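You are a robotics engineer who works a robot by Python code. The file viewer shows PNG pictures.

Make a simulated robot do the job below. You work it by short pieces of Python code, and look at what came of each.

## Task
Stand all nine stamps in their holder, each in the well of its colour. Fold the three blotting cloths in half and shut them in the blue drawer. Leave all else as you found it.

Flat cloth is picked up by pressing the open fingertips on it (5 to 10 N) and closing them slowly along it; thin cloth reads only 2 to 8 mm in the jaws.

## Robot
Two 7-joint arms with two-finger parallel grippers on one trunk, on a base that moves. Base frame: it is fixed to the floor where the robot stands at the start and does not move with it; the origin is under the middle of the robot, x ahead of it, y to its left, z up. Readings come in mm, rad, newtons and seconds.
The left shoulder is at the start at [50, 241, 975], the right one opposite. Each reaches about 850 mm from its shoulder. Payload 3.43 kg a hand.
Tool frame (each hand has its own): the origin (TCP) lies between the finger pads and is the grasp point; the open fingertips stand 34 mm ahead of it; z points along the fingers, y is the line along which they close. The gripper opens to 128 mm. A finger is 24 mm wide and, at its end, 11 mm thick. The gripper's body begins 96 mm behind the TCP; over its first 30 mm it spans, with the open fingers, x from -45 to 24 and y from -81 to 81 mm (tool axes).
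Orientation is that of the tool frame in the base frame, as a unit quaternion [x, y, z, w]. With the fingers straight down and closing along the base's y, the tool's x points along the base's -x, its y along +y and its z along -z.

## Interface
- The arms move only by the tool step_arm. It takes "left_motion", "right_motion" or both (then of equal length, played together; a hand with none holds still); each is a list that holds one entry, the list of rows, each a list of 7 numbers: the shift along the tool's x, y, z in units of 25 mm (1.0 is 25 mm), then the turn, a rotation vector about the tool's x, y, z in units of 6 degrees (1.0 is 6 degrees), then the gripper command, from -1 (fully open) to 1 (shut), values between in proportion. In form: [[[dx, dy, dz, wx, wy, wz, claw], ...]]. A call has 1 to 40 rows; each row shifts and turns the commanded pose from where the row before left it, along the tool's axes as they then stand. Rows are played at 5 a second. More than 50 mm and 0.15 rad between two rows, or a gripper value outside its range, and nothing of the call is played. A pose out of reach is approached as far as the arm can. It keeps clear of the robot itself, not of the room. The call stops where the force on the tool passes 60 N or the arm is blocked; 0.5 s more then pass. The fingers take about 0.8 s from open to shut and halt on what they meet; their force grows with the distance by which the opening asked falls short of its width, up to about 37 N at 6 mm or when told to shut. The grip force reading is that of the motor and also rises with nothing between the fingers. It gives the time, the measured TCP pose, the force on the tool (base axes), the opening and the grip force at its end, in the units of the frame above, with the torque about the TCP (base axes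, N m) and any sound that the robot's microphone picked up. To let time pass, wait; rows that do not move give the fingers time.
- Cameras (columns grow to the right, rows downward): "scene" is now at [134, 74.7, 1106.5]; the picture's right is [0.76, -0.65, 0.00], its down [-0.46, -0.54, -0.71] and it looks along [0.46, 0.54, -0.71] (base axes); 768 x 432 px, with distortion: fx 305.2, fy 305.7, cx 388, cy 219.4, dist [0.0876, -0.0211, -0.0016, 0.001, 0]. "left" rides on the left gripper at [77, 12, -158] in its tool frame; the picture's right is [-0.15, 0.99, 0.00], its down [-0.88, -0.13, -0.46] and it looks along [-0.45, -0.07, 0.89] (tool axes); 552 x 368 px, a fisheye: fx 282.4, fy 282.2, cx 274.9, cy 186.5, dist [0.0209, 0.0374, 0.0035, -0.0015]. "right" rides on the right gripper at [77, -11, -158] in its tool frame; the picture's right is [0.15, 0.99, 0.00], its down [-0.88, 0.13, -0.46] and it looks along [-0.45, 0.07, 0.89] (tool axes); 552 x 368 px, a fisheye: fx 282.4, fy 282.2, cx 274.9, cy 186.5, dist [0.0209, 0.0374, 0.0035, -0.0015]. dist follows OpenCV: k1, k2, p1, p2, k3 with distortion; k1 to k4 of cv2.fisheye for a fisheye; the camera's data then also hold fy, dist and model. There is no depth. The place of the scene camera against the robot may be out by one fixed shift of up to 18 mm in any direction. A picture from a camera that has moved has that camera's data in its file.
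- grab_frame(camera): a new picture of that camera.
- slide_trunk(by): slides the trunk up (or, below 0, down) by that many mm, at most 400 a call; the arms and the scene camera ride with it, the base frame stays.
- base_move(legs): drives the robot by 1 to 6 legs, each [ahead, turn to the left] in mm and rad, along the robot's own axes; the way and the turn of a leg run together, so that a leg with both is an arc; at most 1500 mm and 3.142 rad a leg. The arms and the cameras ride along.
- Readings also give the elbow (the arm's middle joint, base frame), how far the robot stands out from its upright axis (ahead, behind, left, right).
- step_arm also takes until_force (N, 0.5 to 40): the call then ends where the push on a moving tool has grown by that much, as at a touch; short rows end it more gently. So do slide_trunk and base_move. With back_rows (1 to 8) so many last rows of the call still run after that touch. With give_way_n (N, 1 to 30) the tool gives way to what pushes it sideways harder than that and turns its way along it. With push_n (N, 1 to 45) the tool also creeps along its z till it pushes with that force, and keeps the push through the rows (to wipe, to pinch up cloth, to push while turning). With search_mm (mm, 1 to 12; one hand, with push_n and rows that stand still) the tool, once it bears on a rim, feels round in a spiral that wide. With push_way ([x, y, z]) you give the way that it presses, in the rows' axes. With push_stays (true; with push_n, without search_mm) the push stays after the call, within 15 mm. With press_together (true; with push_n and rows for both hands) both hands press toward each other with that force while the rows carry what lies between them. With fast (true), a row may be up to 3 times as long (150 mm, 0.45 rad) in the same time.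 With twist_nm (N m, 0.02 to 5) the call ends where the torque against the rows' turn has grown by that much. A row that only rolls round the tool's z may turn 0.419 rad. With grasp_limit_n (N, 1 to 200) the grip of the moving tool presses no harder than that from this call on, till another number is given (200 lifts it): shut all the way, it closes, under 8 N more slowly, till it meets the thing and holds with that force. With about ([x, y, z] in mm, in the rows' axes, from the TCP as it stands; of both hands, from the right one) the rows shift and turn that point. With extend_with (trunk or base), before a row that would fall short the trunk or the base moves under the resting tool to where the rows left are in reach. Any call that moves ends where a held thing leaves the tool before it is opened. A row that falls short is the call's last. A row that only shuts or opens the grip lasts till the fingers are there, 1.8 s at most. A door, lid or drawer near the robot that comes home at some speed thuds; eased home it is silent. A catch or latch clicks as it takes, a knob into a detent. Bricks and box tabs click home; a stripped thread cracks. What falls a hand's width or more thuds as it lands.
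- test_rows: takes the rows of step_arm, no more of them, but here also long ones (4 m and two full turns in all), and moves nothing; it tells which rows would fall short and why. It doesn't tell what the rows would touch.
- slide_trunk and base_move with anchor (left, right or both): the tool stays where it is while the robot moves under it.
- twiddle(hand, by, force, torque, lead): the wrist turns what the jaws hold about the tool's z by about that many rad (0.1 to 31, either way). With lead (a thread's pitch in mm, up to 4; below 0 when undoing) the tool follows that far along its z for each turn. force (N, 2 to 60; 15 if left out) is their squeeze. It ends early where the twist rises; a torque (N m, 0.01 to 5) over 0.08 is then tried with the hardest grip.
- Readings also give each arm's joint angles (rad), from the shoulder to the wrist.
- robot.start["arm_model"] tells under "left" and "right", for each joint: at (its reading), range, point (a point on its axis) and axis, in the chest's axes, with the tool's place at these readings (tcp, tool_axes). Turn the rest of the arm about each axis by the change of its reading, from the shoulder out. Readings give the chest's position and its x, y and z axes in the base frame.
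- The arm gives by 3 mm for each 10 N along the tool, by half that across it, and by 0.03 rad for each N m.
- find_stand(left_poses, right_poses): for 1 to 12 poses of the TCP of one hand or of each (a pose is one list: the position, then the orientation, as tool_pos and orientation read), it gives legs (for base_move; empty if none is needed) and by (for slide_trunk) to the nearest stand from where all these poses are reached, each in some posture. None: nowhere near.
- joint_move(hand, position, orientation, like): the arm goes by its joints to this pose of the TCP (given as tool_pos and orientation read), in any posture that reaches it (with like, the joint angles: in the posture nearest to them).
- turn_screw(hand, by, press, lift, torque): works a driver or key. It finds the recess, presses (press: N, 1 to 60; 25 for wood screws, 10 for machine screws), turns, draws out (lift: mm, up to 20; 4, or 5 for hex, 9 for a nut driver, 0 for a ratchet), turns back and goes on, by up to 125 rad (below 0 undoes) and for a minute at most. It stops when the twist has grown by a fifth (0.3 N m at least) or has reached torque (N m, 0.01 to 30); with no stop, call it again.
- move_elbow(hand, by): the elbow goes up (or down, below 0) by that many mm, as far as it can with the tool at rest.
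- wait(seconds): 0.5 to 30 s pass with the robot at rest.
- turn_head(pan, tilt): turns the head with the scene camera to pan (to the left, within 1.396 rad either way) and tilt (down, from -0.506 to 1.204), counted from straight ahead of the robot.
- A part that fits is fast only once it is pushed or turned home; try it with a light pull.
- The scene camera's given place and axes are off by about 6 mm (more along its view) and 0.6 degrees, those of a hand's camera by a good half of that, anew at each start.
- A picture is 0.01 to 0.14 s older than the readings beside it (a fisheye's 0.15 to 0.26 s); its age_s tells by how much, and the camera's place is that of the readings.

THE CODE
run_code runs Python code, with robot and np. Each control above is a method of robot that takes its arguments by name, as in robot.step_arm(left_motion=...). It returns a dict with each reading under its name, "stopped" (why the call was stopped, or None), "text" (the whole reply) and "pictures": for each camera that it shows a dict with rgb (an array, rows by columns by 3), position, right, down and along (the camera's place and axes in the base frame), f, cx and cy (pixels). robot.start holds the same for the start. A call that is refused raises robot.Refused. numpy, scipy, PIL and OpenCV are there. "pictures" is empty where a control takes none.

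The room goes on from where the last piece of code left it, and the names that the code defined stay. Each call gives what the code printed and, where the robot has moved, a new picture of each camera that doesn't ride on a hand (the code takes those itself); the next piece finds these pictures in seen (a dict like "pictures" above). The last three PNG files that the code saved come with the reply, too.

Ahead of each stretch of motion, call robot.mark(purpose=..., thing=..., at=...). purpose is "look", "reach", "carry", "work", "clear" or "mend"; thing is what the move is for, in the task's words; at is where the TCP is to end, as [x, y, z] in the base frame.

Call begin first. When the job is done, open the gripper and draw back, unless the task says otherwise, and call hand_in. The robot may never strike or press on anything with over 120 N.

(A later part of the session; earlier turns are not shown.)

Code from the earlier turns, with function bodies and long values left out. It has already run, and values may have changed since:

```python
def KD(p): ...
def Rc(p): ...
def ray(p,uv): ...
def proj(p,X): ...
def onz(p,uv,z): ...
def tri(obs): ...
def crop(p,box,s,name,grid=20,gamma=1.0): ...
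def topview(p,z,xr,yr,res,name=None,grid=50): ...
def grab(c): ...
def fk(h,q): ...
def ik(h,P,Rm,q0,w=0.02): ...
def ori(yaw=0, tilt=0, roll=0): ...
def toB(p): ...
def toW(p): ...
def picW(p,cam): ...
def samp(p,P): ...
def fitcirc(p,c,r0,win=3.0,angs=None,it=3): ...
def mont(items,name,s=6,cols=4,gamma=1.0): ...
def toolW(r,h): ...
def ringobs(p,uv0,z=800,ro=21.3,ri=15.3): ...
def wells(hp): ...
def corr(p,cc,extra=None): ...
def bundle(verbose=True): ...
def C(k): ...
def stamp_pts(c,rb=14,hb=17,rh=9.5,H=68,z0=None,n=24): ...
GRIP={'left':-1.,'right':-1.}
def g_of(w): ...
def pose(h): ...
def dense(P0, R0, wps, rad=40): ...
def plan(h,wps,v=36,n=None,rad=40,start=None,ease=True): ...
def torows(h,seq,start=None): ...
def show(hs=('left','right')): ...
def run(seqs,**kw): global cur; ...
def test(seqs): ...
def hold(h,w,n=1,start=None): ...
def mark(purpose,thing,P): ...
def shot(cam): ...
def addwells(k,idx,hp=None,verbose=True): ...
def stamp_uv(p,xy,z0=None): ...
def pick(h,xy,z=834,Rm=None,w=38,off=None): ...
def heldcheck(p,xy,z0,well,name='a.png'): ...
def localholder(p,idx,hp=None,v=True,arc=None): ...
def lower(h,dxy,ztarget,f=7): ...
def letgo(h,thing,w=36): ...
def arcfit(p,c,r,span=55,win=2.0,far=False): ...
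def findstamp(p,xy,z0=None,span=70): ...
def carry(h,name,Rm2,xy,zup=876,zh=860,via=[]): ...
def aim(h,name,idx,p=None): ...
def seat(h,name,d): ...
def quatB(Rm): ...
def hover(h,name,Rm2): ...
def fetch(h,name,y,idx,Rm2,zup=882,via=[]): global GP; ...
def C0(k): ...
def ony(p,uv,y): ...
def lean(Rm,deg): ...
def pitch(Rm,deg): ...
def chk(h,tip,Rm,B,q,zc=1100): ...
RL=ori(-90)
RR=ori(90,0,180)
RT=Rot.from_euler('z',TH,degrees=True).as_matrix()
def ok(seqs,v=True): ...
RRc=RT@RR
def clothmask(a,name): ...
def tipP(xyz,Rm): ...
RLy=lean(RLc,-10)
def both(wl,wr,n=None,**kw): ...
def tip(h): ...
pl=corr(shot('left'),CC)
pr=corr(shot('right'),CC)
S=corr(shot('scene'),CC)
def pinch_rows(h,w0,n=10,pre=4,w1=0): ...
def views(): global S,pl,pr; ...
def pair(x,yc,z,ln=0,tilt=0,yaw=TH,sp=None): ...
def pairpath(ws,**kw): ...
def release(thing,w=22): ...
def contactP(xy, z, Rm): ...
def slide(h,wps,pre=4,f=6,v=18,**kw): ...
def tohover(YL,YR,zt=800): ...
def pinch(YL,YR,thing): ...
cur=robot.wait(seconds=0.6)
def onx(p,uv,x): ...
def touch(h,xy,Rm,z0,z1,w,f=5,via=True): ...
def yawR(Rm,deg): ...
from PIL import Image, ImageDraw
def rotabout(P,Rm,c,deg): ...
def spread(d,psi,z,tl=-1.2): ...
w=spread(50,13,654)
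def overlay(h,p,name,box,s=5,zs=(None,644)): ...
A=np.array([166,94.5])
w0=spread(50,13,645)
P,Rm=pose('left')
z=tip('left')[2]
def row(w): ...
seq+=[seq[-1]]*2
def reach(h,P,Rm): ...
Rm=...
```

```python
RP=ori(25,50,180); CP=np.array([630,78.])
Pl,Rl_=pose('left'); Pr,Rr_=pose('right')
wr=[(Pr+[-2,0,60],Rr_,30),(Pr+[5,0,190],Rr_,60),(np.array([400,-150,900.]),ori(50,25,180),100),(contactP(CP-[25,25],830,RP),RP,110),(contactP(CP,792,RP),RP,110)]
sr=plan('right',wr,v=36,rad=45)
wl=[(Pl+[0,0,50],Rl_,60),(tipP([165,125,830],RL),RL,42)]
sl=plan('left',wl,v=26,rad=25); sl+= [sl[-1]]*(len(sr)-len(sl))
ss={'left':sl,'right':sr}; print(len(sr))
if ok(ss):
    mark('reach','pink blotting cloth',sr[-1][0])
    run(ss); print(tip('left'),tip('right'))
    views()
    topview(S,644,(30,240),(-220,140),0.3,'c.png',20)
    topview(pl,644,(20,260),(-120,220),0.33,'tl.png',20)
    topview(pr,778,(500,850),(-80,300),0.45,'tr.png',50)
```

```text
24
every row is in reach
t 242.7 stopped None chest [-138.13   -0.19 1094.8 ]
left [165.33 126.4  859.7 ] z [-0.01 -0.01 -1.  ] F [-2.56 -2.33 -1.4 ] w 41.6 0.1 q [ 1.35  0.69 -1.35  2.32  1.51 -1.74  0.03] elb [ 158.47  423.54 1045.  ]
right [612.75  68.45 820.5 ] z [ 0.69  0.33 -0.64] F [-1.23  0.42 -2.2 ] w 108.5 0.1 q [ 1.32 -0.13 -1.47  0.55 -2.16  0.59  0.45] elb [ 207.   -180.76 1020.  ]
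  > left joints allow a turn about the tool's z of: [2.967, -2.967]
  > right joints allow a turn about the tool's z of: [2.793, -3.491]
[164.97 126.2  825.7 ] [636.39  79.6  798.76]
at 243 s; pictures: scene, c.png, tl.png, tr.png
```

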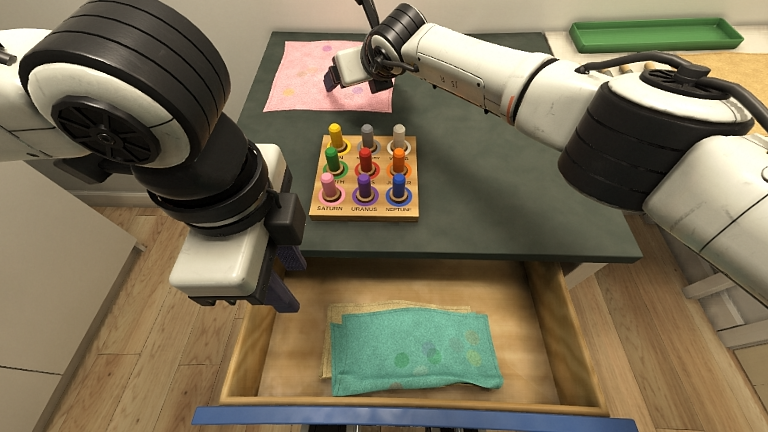

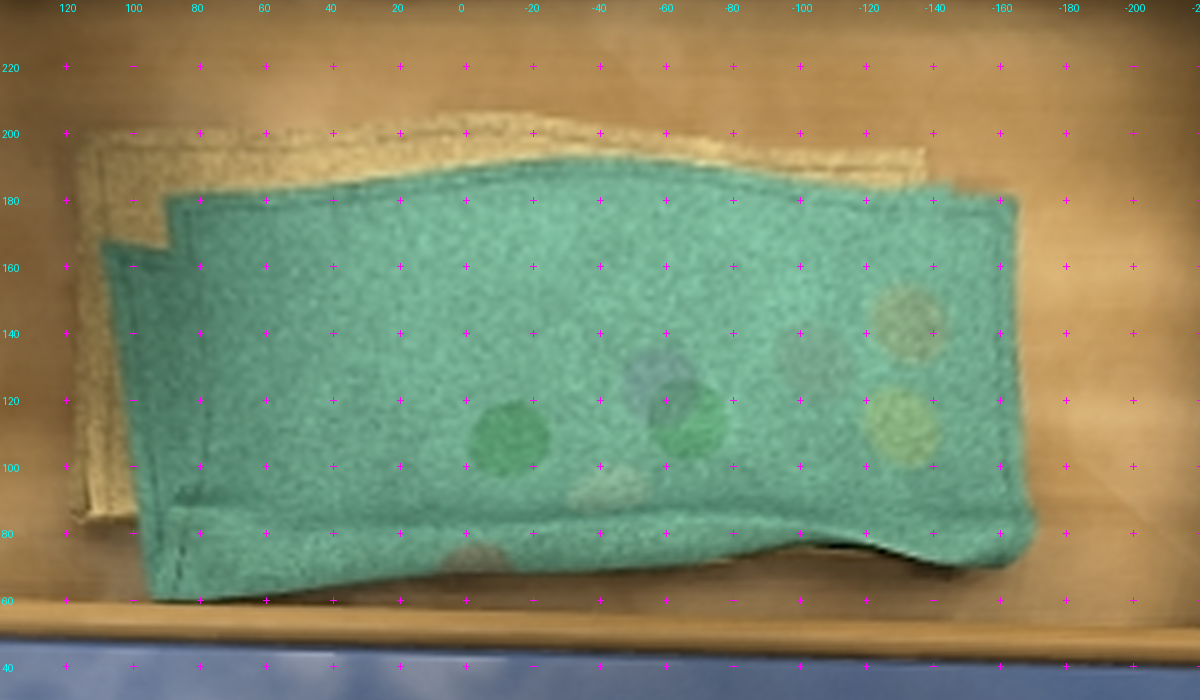

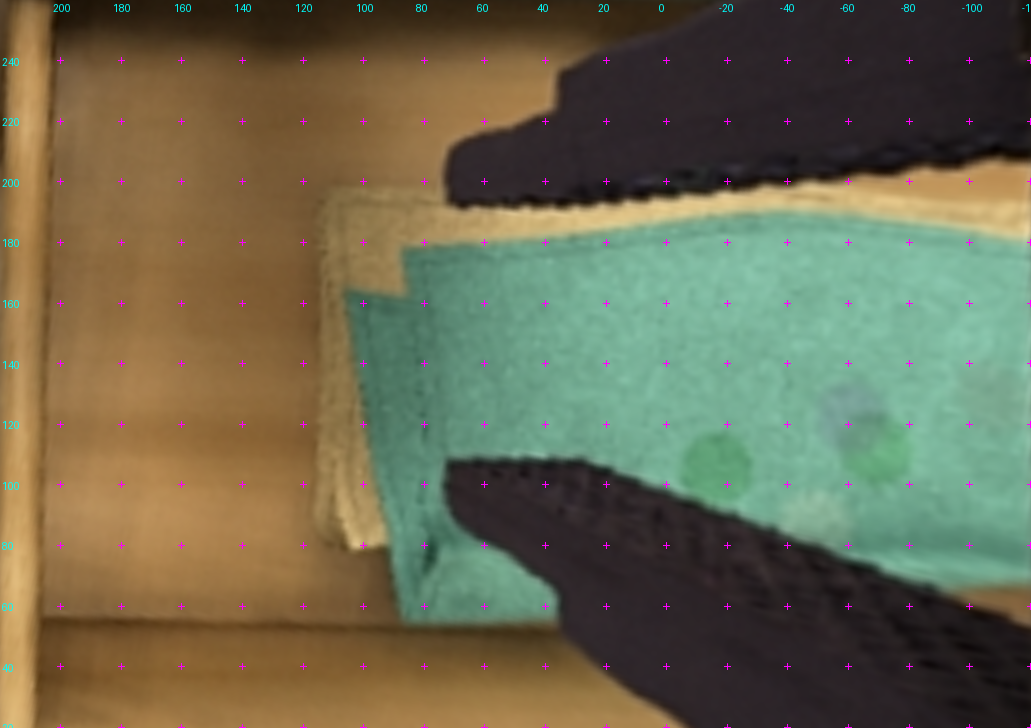

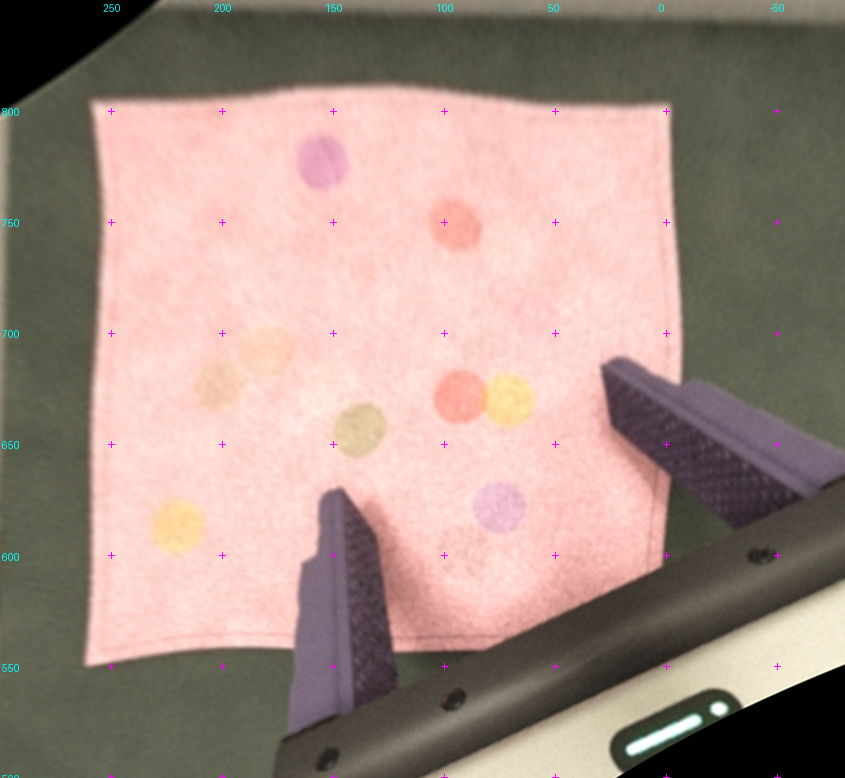

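```python
R1=ori(24.7,42,180); R2=ori(24.3,30,180)
st=(contactP(CP,783.5,RP),RP)
wps=[(contactP(CP+[-42,-336],783.5,R1),R1,None),(contactP(CP+[-286,-333],783.5,R2),R2,None)]
pre=plan('right',[(st[0],RP,110)],n=2)
s=plan('right',wps,v=19,rad=35,start=st); print(len(s))
if ok({'right':pre+s}):
    run({'right':pre}); print(tip('right'))
    mark('carry','pink blotting cloth',wps[-1][0])
    P,Rm=pose('right'); dz=P[2]-st[0][2]
    slide('right',[(w[0]+[0,0,dz],w[1],None) for w in wps],pre=5,f=6,v=19,rad=35); print(tip('right'))
    views()
    topview(pr,778,(230,600),(-400,0),0.45,'tr.png',50)
    topview(S,778,(230,600),(-400,0),0.45,'c.png',50)
```

```text
33
every row is in reach
t 243.5 stopped None chest [-138.03   -0.21 1094.8 ]
right [612.56  70.15 813.6 ] z [ 0.7   0.31 -0.64] F [-4.11  1.27 -1.7 ] w 108.5 0.0 q [ 1.31 -0.16 -1.48  0.51 -2.17  0.58  0.45] elb [ 204.87 -172.98 1018.  ]
  > right joints allow a turn about the tool's z of: [2.793, -3.491]
[636.3   80.82 791.72]
t 251.5 stopped None chest [-138.18    0.03 1094.8 ]
right [ 340.26 -259.05  817.  ] z [ 0.46  0.21 -0.86] F [ 1.52 -0.5   2.8 ] w 109.9 0.5 q [ 1.19  1.23 -1.4   2.11 -2.04  1.    0.54] elb [  26.83 -526.72 1052.  ]
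  > right joints allow a turn about the tool's z of: [2.443, -3.665]
[ 355.96 -251.85  787.71]
at 251 s; pictures: scene, tr.png, c.png
```

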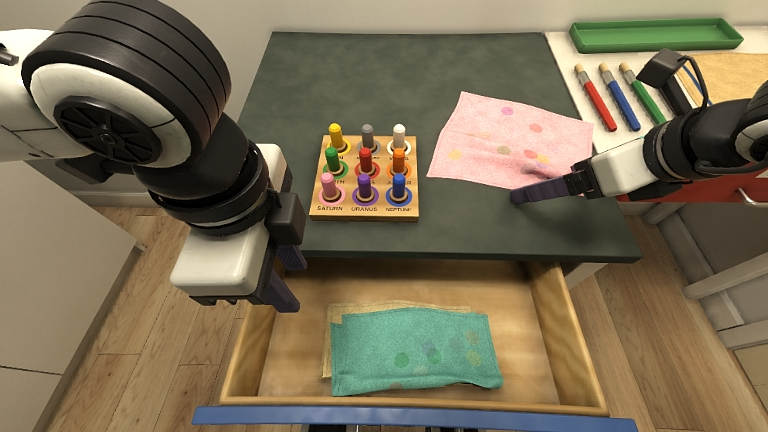

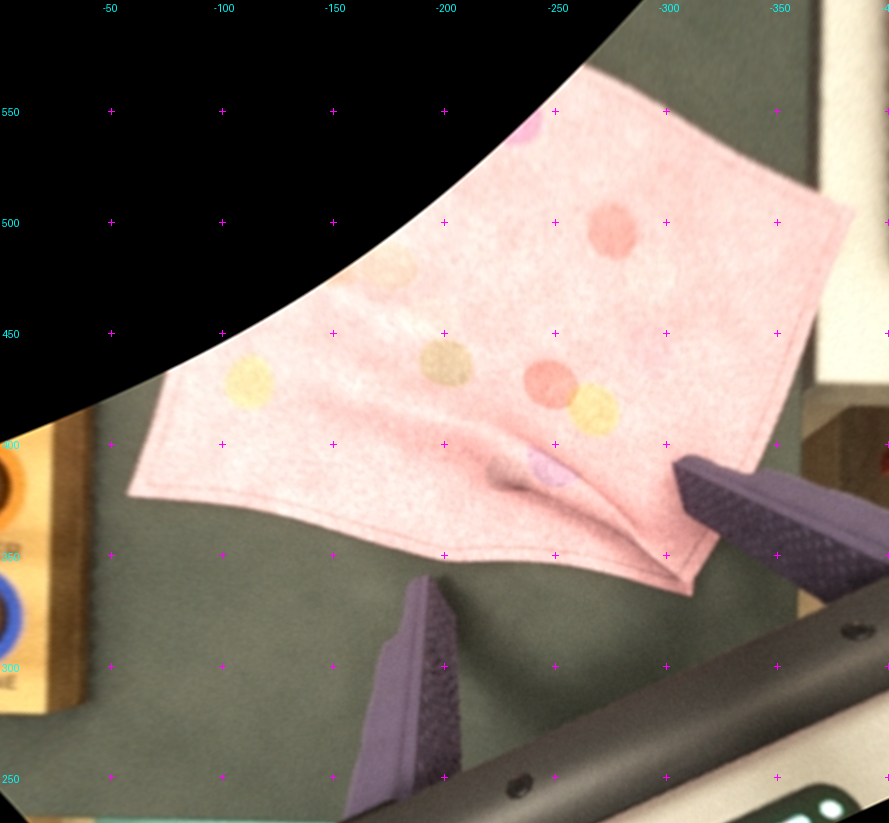

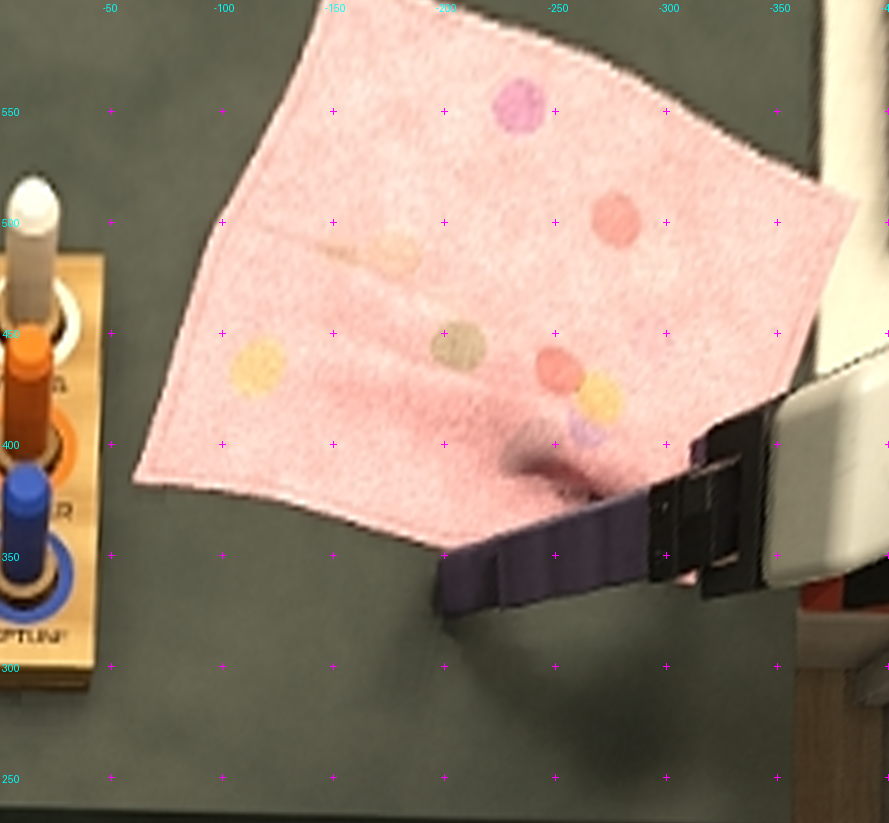

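```python
print(pose('right'),cur['right_wrist_torque'],cur['right_contact_force'])
crop(pr,(120,20,480,260),3,'a.png',grid=40,gamma=1.6)
crop(S,(410,80,650,230),5,'b.png')
topview(S,778,(280,680),(-420,-20),0.45,'c.png',50)
print(pr['position'])
```

```text
(array([ 340.26, -259.05,  817.  ]), array([[ 0.78,  0.42,  0.46],
       [ 0.36, -0.91,  0.21],
       [ 0.51,  0.  , -0.86]])) [-0.44, -0.2, 0.12] [1.6, -0.1, 2.8]
[ 323.62 -253.82  994.63]
at 251 s; pictures: a.png, b.png, c.png
```

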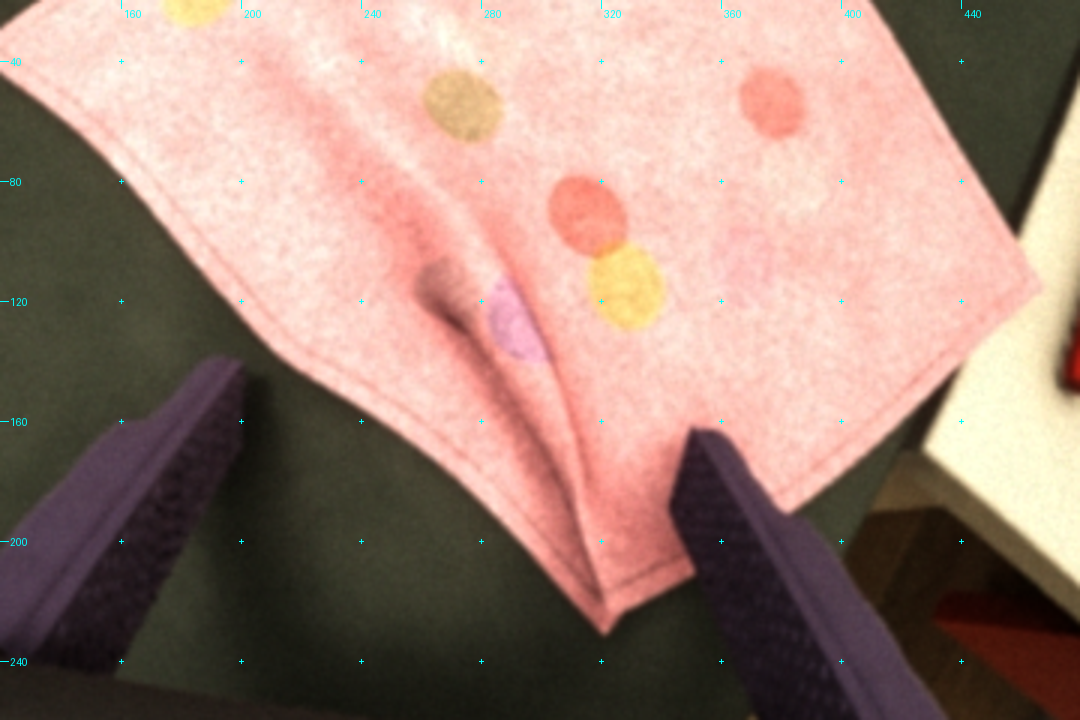

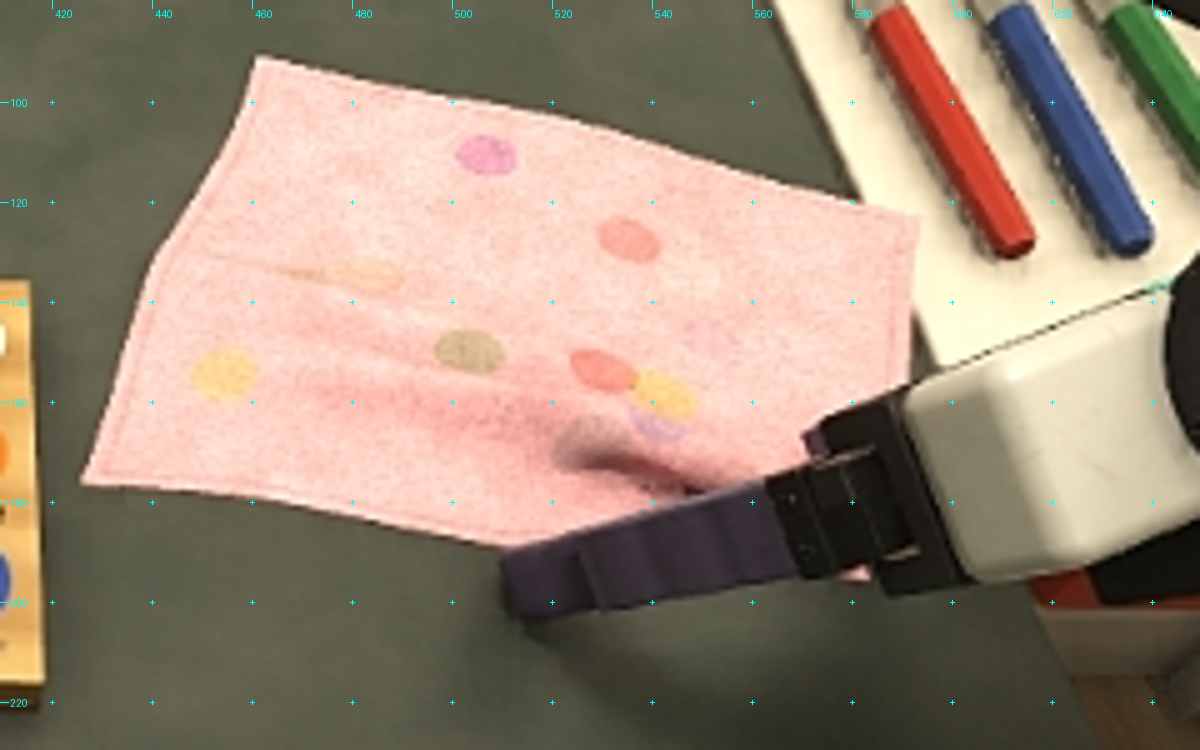

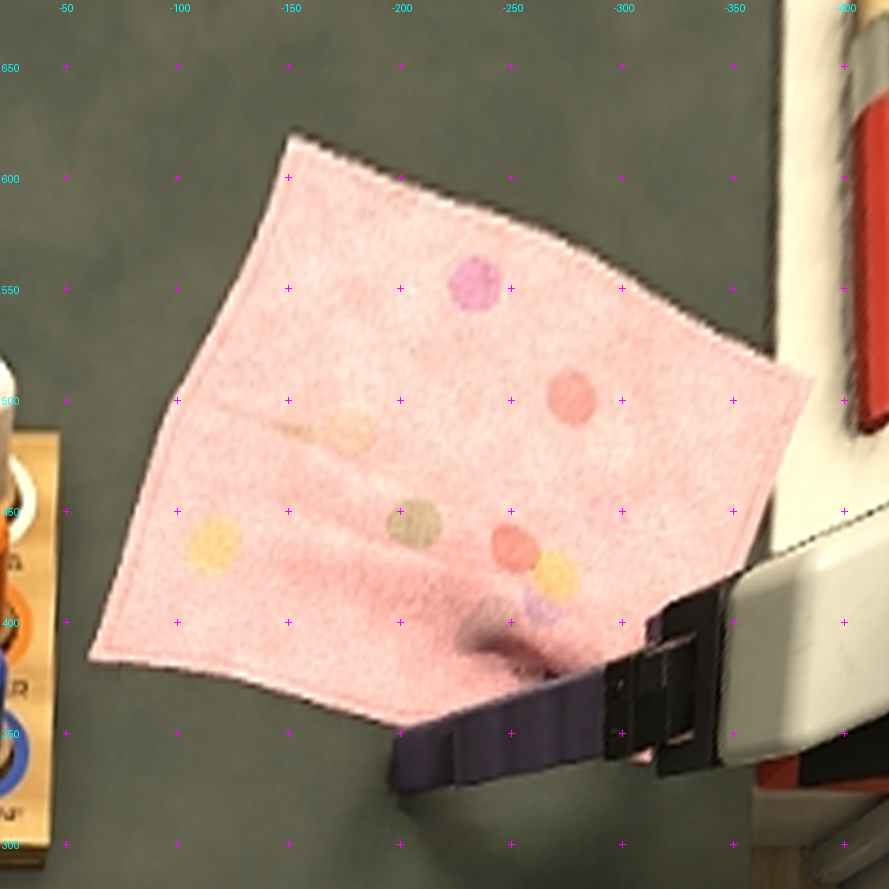

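```python
print(RLy,RRc,sep='\n')
RaL=yawR(RLy,-15); RaR=yawR(RRc,-20)
Pl,Rl_=pose('left'); Pr,Rr_=pose('right')
wl=[(tipP([235,50,880],RLy),RLy,30),(tipP([385,-85,872],RaL),RaL,22),(tipP([404,-92,800],RaL),RaL,22)]
wr=[(Pr+[0,0,38],Rr_,110),(tipP([392,-305,835],RaR),RaR,42),(tipP([398,-313,806],RaR),RaR,42)]
ss=both(wl,wr,v=34,rad=28); print(len(ss['left']))
if ok(ss):
    mark('mend','pink blotting cloth',wl[-1][0])
    run(ss); print(tip('left'),tip('right'))
    views()
    topview(pl,778,(280,640),(-330,30),0.45,'tl.png',20)
    topview(pr,778,(280,640),(-430,-70),0.45,'tr.png',20)
```

```text
[[ 0.03  1.    0.  ]
 [ 0.98 -0.03 -0.17]
 [-0.17  0.   -0.98]]
[[ 0.03  1.    0.  ]
 [ 1.   -0.03  0.  ]
 [ 0.    0.   -1.  ]]
14
every row is in reach
t 254.7 stopped None chest [-138.1    -0.09 1097.2 ]
left [404.89 -87.04 832.5 ] z [-0.05 -0.17 -0.98] F [-0.55 -1.72  0.3 ] w 22.4 0.1 q [ 1.43 -0.15 -1.38  0.75  1.46 -1.51 -0.97] elb [ 212.59  173.07 1057.  ]
right [ 397.4  -313.35  837.9 ] z [-0.01 -0.   -1.  ] F [-1.09 -0.23  0.8 ] w 41.6 0.1 q [ 1.45  0.83 -1.45  1.4  -1.65  1.59 -0.63] elb [ 134.81 -456.47 1072.  ]
  > left joints allow a turn about the tool's z of: [1.92, -4.014]
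  > right joints allow a turn about the tool's z of: [3.665, -2.269]
[403.24 -92.65 799.01] [ 397.13 -313.41  803.9 ]
at 255 s; pictures: scene, tl.png, tr.png
```

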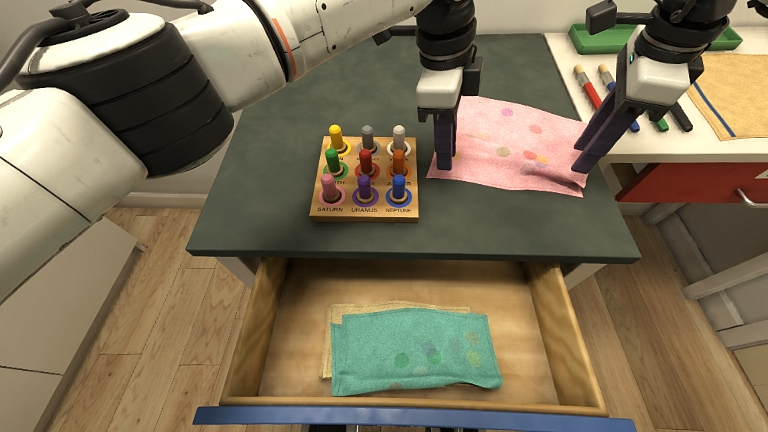

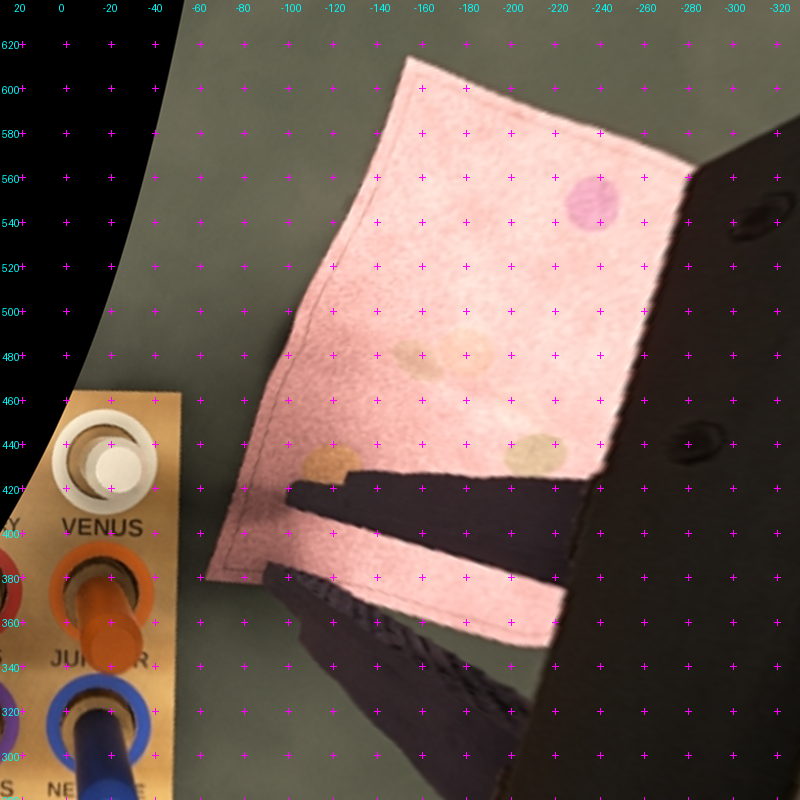

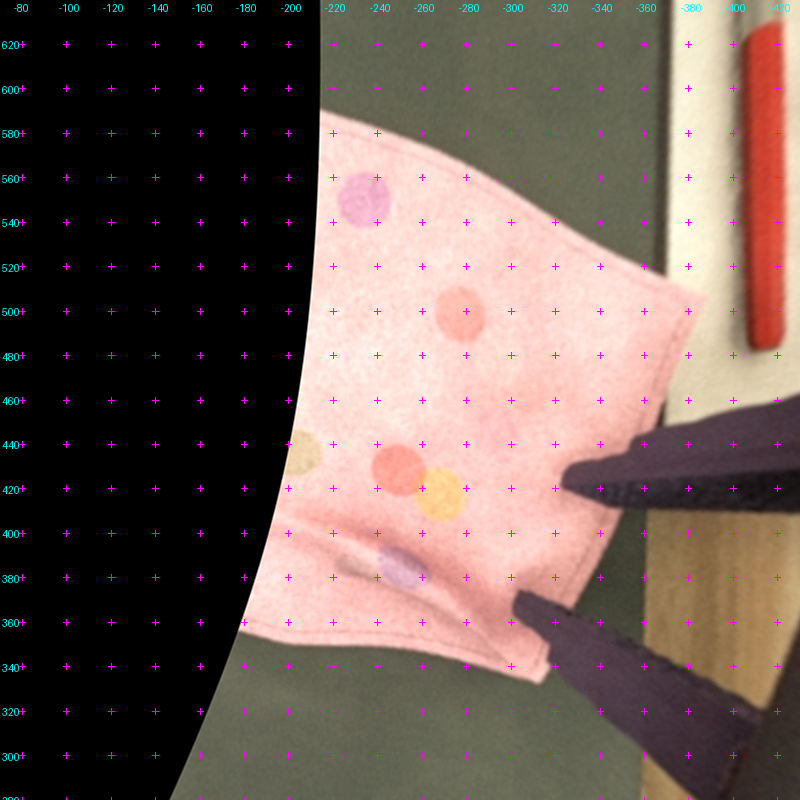

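```python
RaL=yawR(RLy,-15); RaR=yawR(RRc,-23)
zl,zr=785.5,783.5
mark('mend','pink blotting cloth',tipP([302,-89.5,zl],RLy))
ss=both([(tipP([404.5,-92.5,zl],RaL),RaL,22)],[(tipP([402,-315.5,796],RaR),RaR,42),(tipP([403,-316,zr],RaR),RaR,42)],n=3,rad=5)
run(ss); print(tip('left'),tip('right'))
zl,zr=tip('left')[2],tip('right')[2]
mv=both([(tipP([302,-89.5,zl],RLy),RLy,None)],[(tipP([392,-310,zr],RRc),RRc,None)],n=10)
ss={h:[(*pose(h),GRIP[h])]*5+mv[h] for h in mv}
if ok(ss):
    run(ss,push_n=7); print(tip('left'),tip('right'))
    views()
    topview(pl,778,(230,590),(-330,30),0.45,'tl.png',20)
    topview(pr,778,(230,590),(-430,-70),0.45,'tr.png',20)
    topview(S,778,(230,590),(-400,-40),0.45,'c.png',20)
```

```text
t 255.8 stopped None chest [-138.18    0.03 1097.2 ]
left [406.01 -87.12 819.6 ] z [-0.04 -0.17 -0.98] F [-0.29 -0.34 -1.5 ] w 22.4 0.0 q [ 1.4  -0.15 -1.38  0.75  1.44 -1.49 -0.97] elb [ 211.62  173.32 1050.1 ]
right [ 402.96 -315.82  818.1 ] z [ 0.  0. -1.] F [-1.85 -0.35  0.6 ] w 41.6 0.0 q [ 1.42  0.81 -1.46  1.36 -1.68  1.54 -0.6 ] elb [ 135.56 -453.57 1064.  ]
  > left joints allow a turn about the tool's z of: [1.92, -4.014]
  > right joints allow a turn about the tool's z of: [3.665, -2.269]
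[404.68 -92.77 786.1 ] [ 402.96 -315.82  784.1 ]
every row is in reach
t 259.2 stopped None chest [-138.49    0.42 1097.2 ]
left [305.25 -84.98 816.8 ] z [ 0.01 -0.18 -0.98] F [ 6.21 -0.36  6.1 ] w 21.7 0.1 q [ 1.31  0.07 -1.4   1.43  1.32 -1.51 -0.27] elb [ 212.87  242.19 1020.1 ]
right [ 394.78 -307.92  815.8 ] z [ 0.01  0.01 -1.  ] F [0.48 2.25 8.1 ] w 41.3 0.0 q [ 1.41  0.83 -1.46  1.42 -1.68  1.53 -0.96] elb [ 132.37 -457.91 1063.  ]
  > left joints allow a turn about the tool's z of: [2.618, -3.665]
  > right joints allow a turn about the tool's z of: [4.014, -1.92]
[305.47 -91.   783.34] [ 394.99 -307.76  781.8 ]
at 259 s; pictures: scene, tl.png, tr.png, c.png
```

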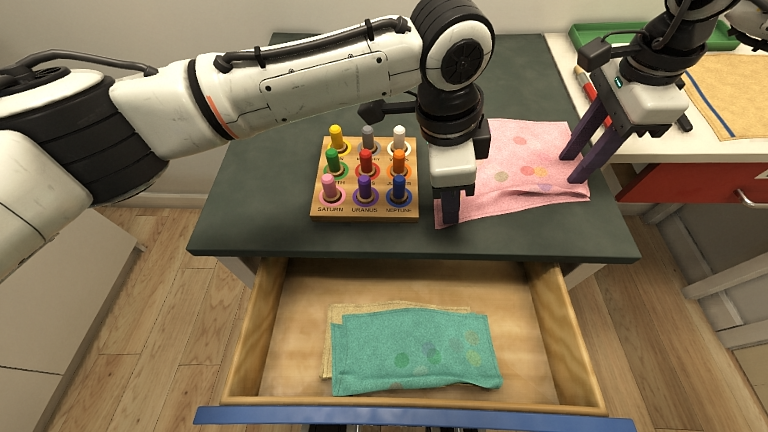

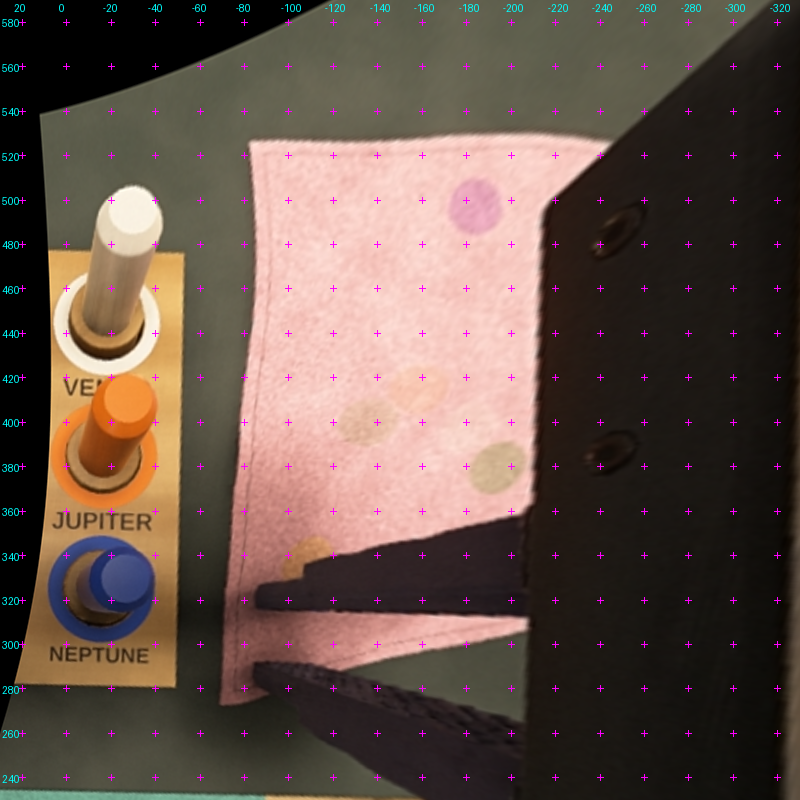

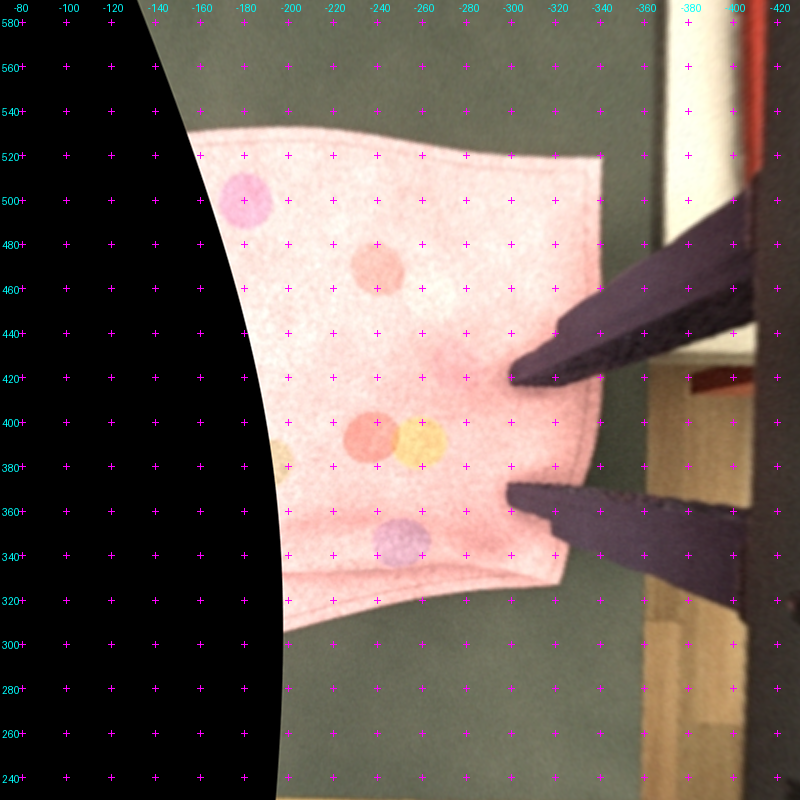

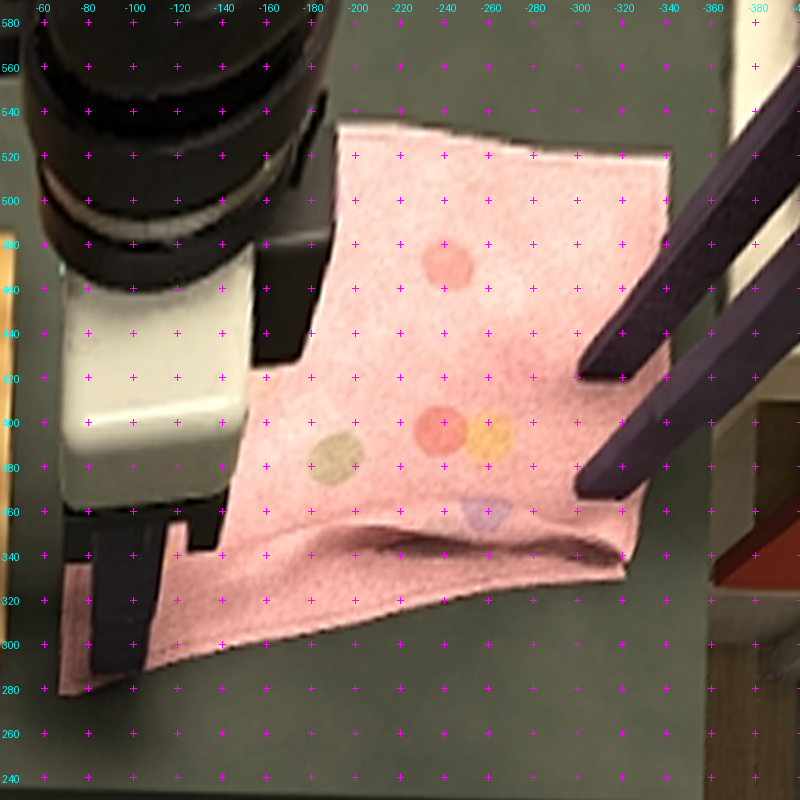

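```python
Pl,Rl_=pose('left')
YL=np.array([401.5,-108.])
wl=[(Pl+[0,0,28],Rl_,22),(tipP([385,-106,812],RLy),RLy,42),(tipP([*YL,799],RLy),RLy,42)]
s=plan('left',wl,v=28,rad=14)
if ok({'left':s}):
    mark('reach','pink blotting cloth',wl[-1][0])
    run({'left':s}); print(tip('left'),tip('right'))
    views()
    topview(pl,778,(230,590),(-330,30),0.45,'tl.png',20)
    topview(pr,778,(230,590),(-430,-70),0.45,'tr.png',20)
    overlay('left',pl,'a.png',(160,100,360,230),zs=(None,780))
```

```text
every row is in reach
t 261.1 stopped None chest [-138.39    0.4  1097.2 ]
left [ 398.26 -101.96  827.  ] z [-0.01 -0.17 -0.98] F [-1.46 -1.27 -1.9 ] w 40.2 0.1 q [ 1.39 -0.17 -1.33  0.81  1.37 -1.5  -0.65] elb [ 210.62  169.44 1047.  ]
  > left joints allow a turn about the tool's z of: [2.269, -3.665]
[ 397.82 -107.8   793.51] [ 394.97 -307.85  781.8 ]
at 261 s; pictures: scene, tl.png, tr.png, a.png
```

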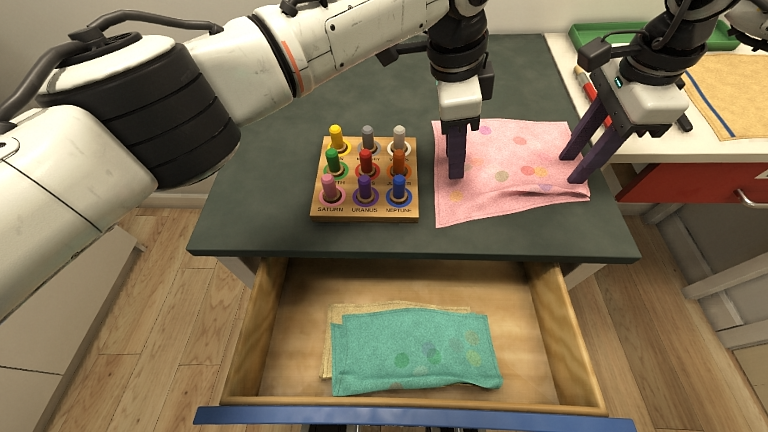

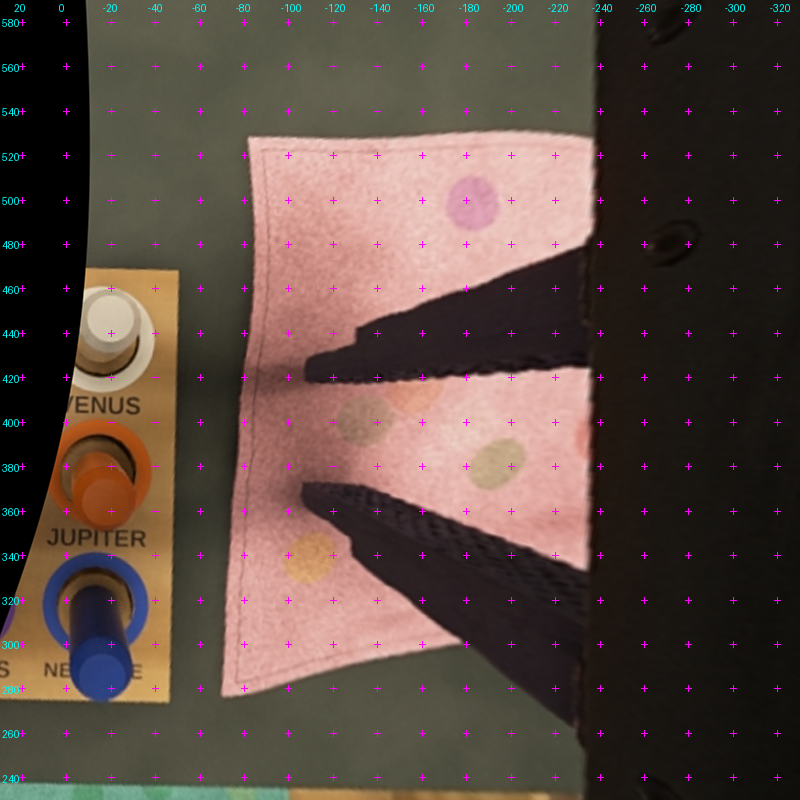

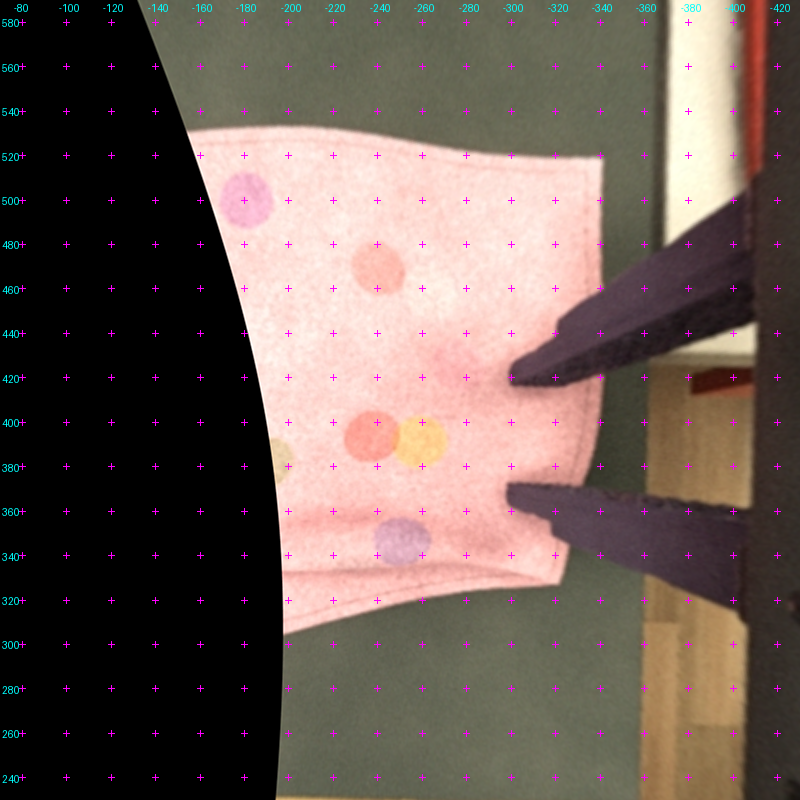

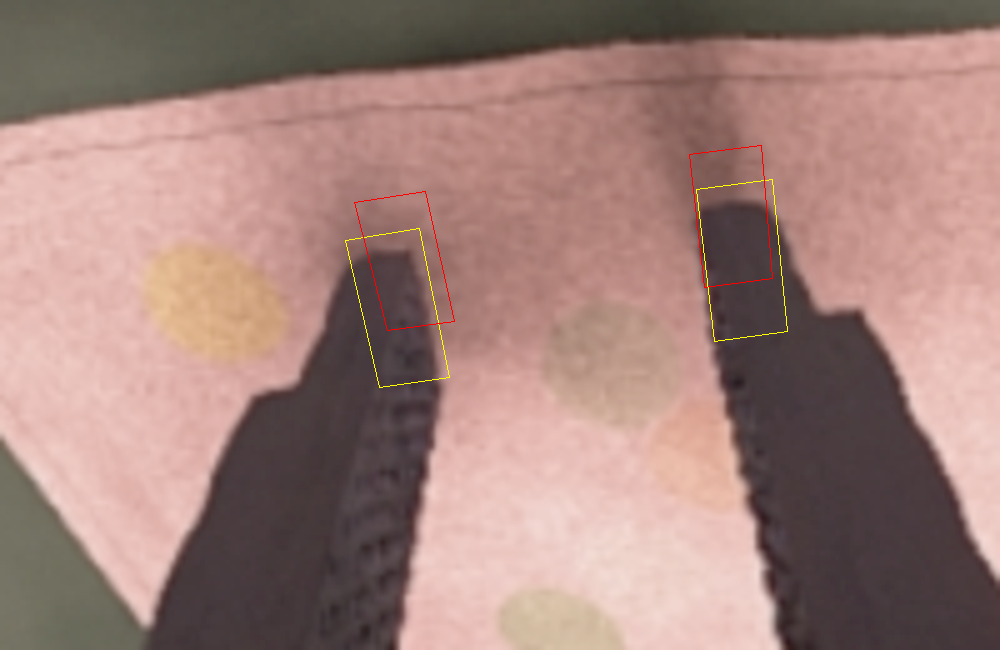

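```python
YL=np.array([403.5,-108.])
mark('reach','pink blotting cloth',tipP([*YL,785],RLy))
run({'left':plan('left',[(tipP([*YL,790],RLy),RLy,42),(tipP([*YL,785],RLy),RLy,42)],n=2,rad=3)}); print(tip('left'),tip('right'))
mark('work','pink blotting cloth',pose('left')[0]-[0,0,3])
run({h:pinch_rows(h,42,10,5) for h in('left','right')},push_n=9); print(tip('left'),tip('right'))
views()
topview(pl,778,(230,590),(-330,30),0.45,'tl.png',20)
topview(pr,778,(230,590),(-430,-70),0.45,'tr.png',20)
crop(S,(410,100,650,250),5,'c.png')
```

```text
t 261.8 stopped None chest [-138.39    0.4  1097.2 ]
left [ 403.18 -102.09  818.8 ] z [ 0.01 -0.17 -0.98] F [-0.21 -2.42 -0.7 ] w 40.2 0.1 q [ 1.38 -0.17 -1.34  0.79  1.35 -1.48 -0.66] elb [ 209.41  168.72 1043.  ]
  > left joints allow a turn about the tool's z of: [2.269, -3.665]
[ 403.34 -107.92  785.3 ] [ 394.97 -307.85  781.8 ]
t 270.5 stopped None chest [-139.51    0.48 1097.3 ]
left [ 403.59 -105.3   816.3 ] z [ 0.01 -0.18 -0.98] F [-2.02 -1.03 11.2 ] w 2.8 5.7 q [ 1.37 -0.19 -1.34  0.77  1.34 -1.47 -0.67] elb [ 208.16  163.88 1042.  ]
right [ 392.25 -308.1   815.9 ] z [ 0.  0. -1.] F [-1.25  1.56  8.3 ] w 2.4 17.9 q [ 1.41  0.83 -1.46  1.42 -1.67  1.53 -0.97] elb [ 131.4  -457.66 1062.  ]
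  > left joints allow a turn about the tool's z of: [2.269, -3.665]
  > right joints allow a turn about the tool's z of: [4.014, -1.92]
[ 403.77 -111.27  782.83] [ 392.32 -307.96  781.9 ]
at 271 s; pictures: scene, tl.png, tr.png, c.png
```

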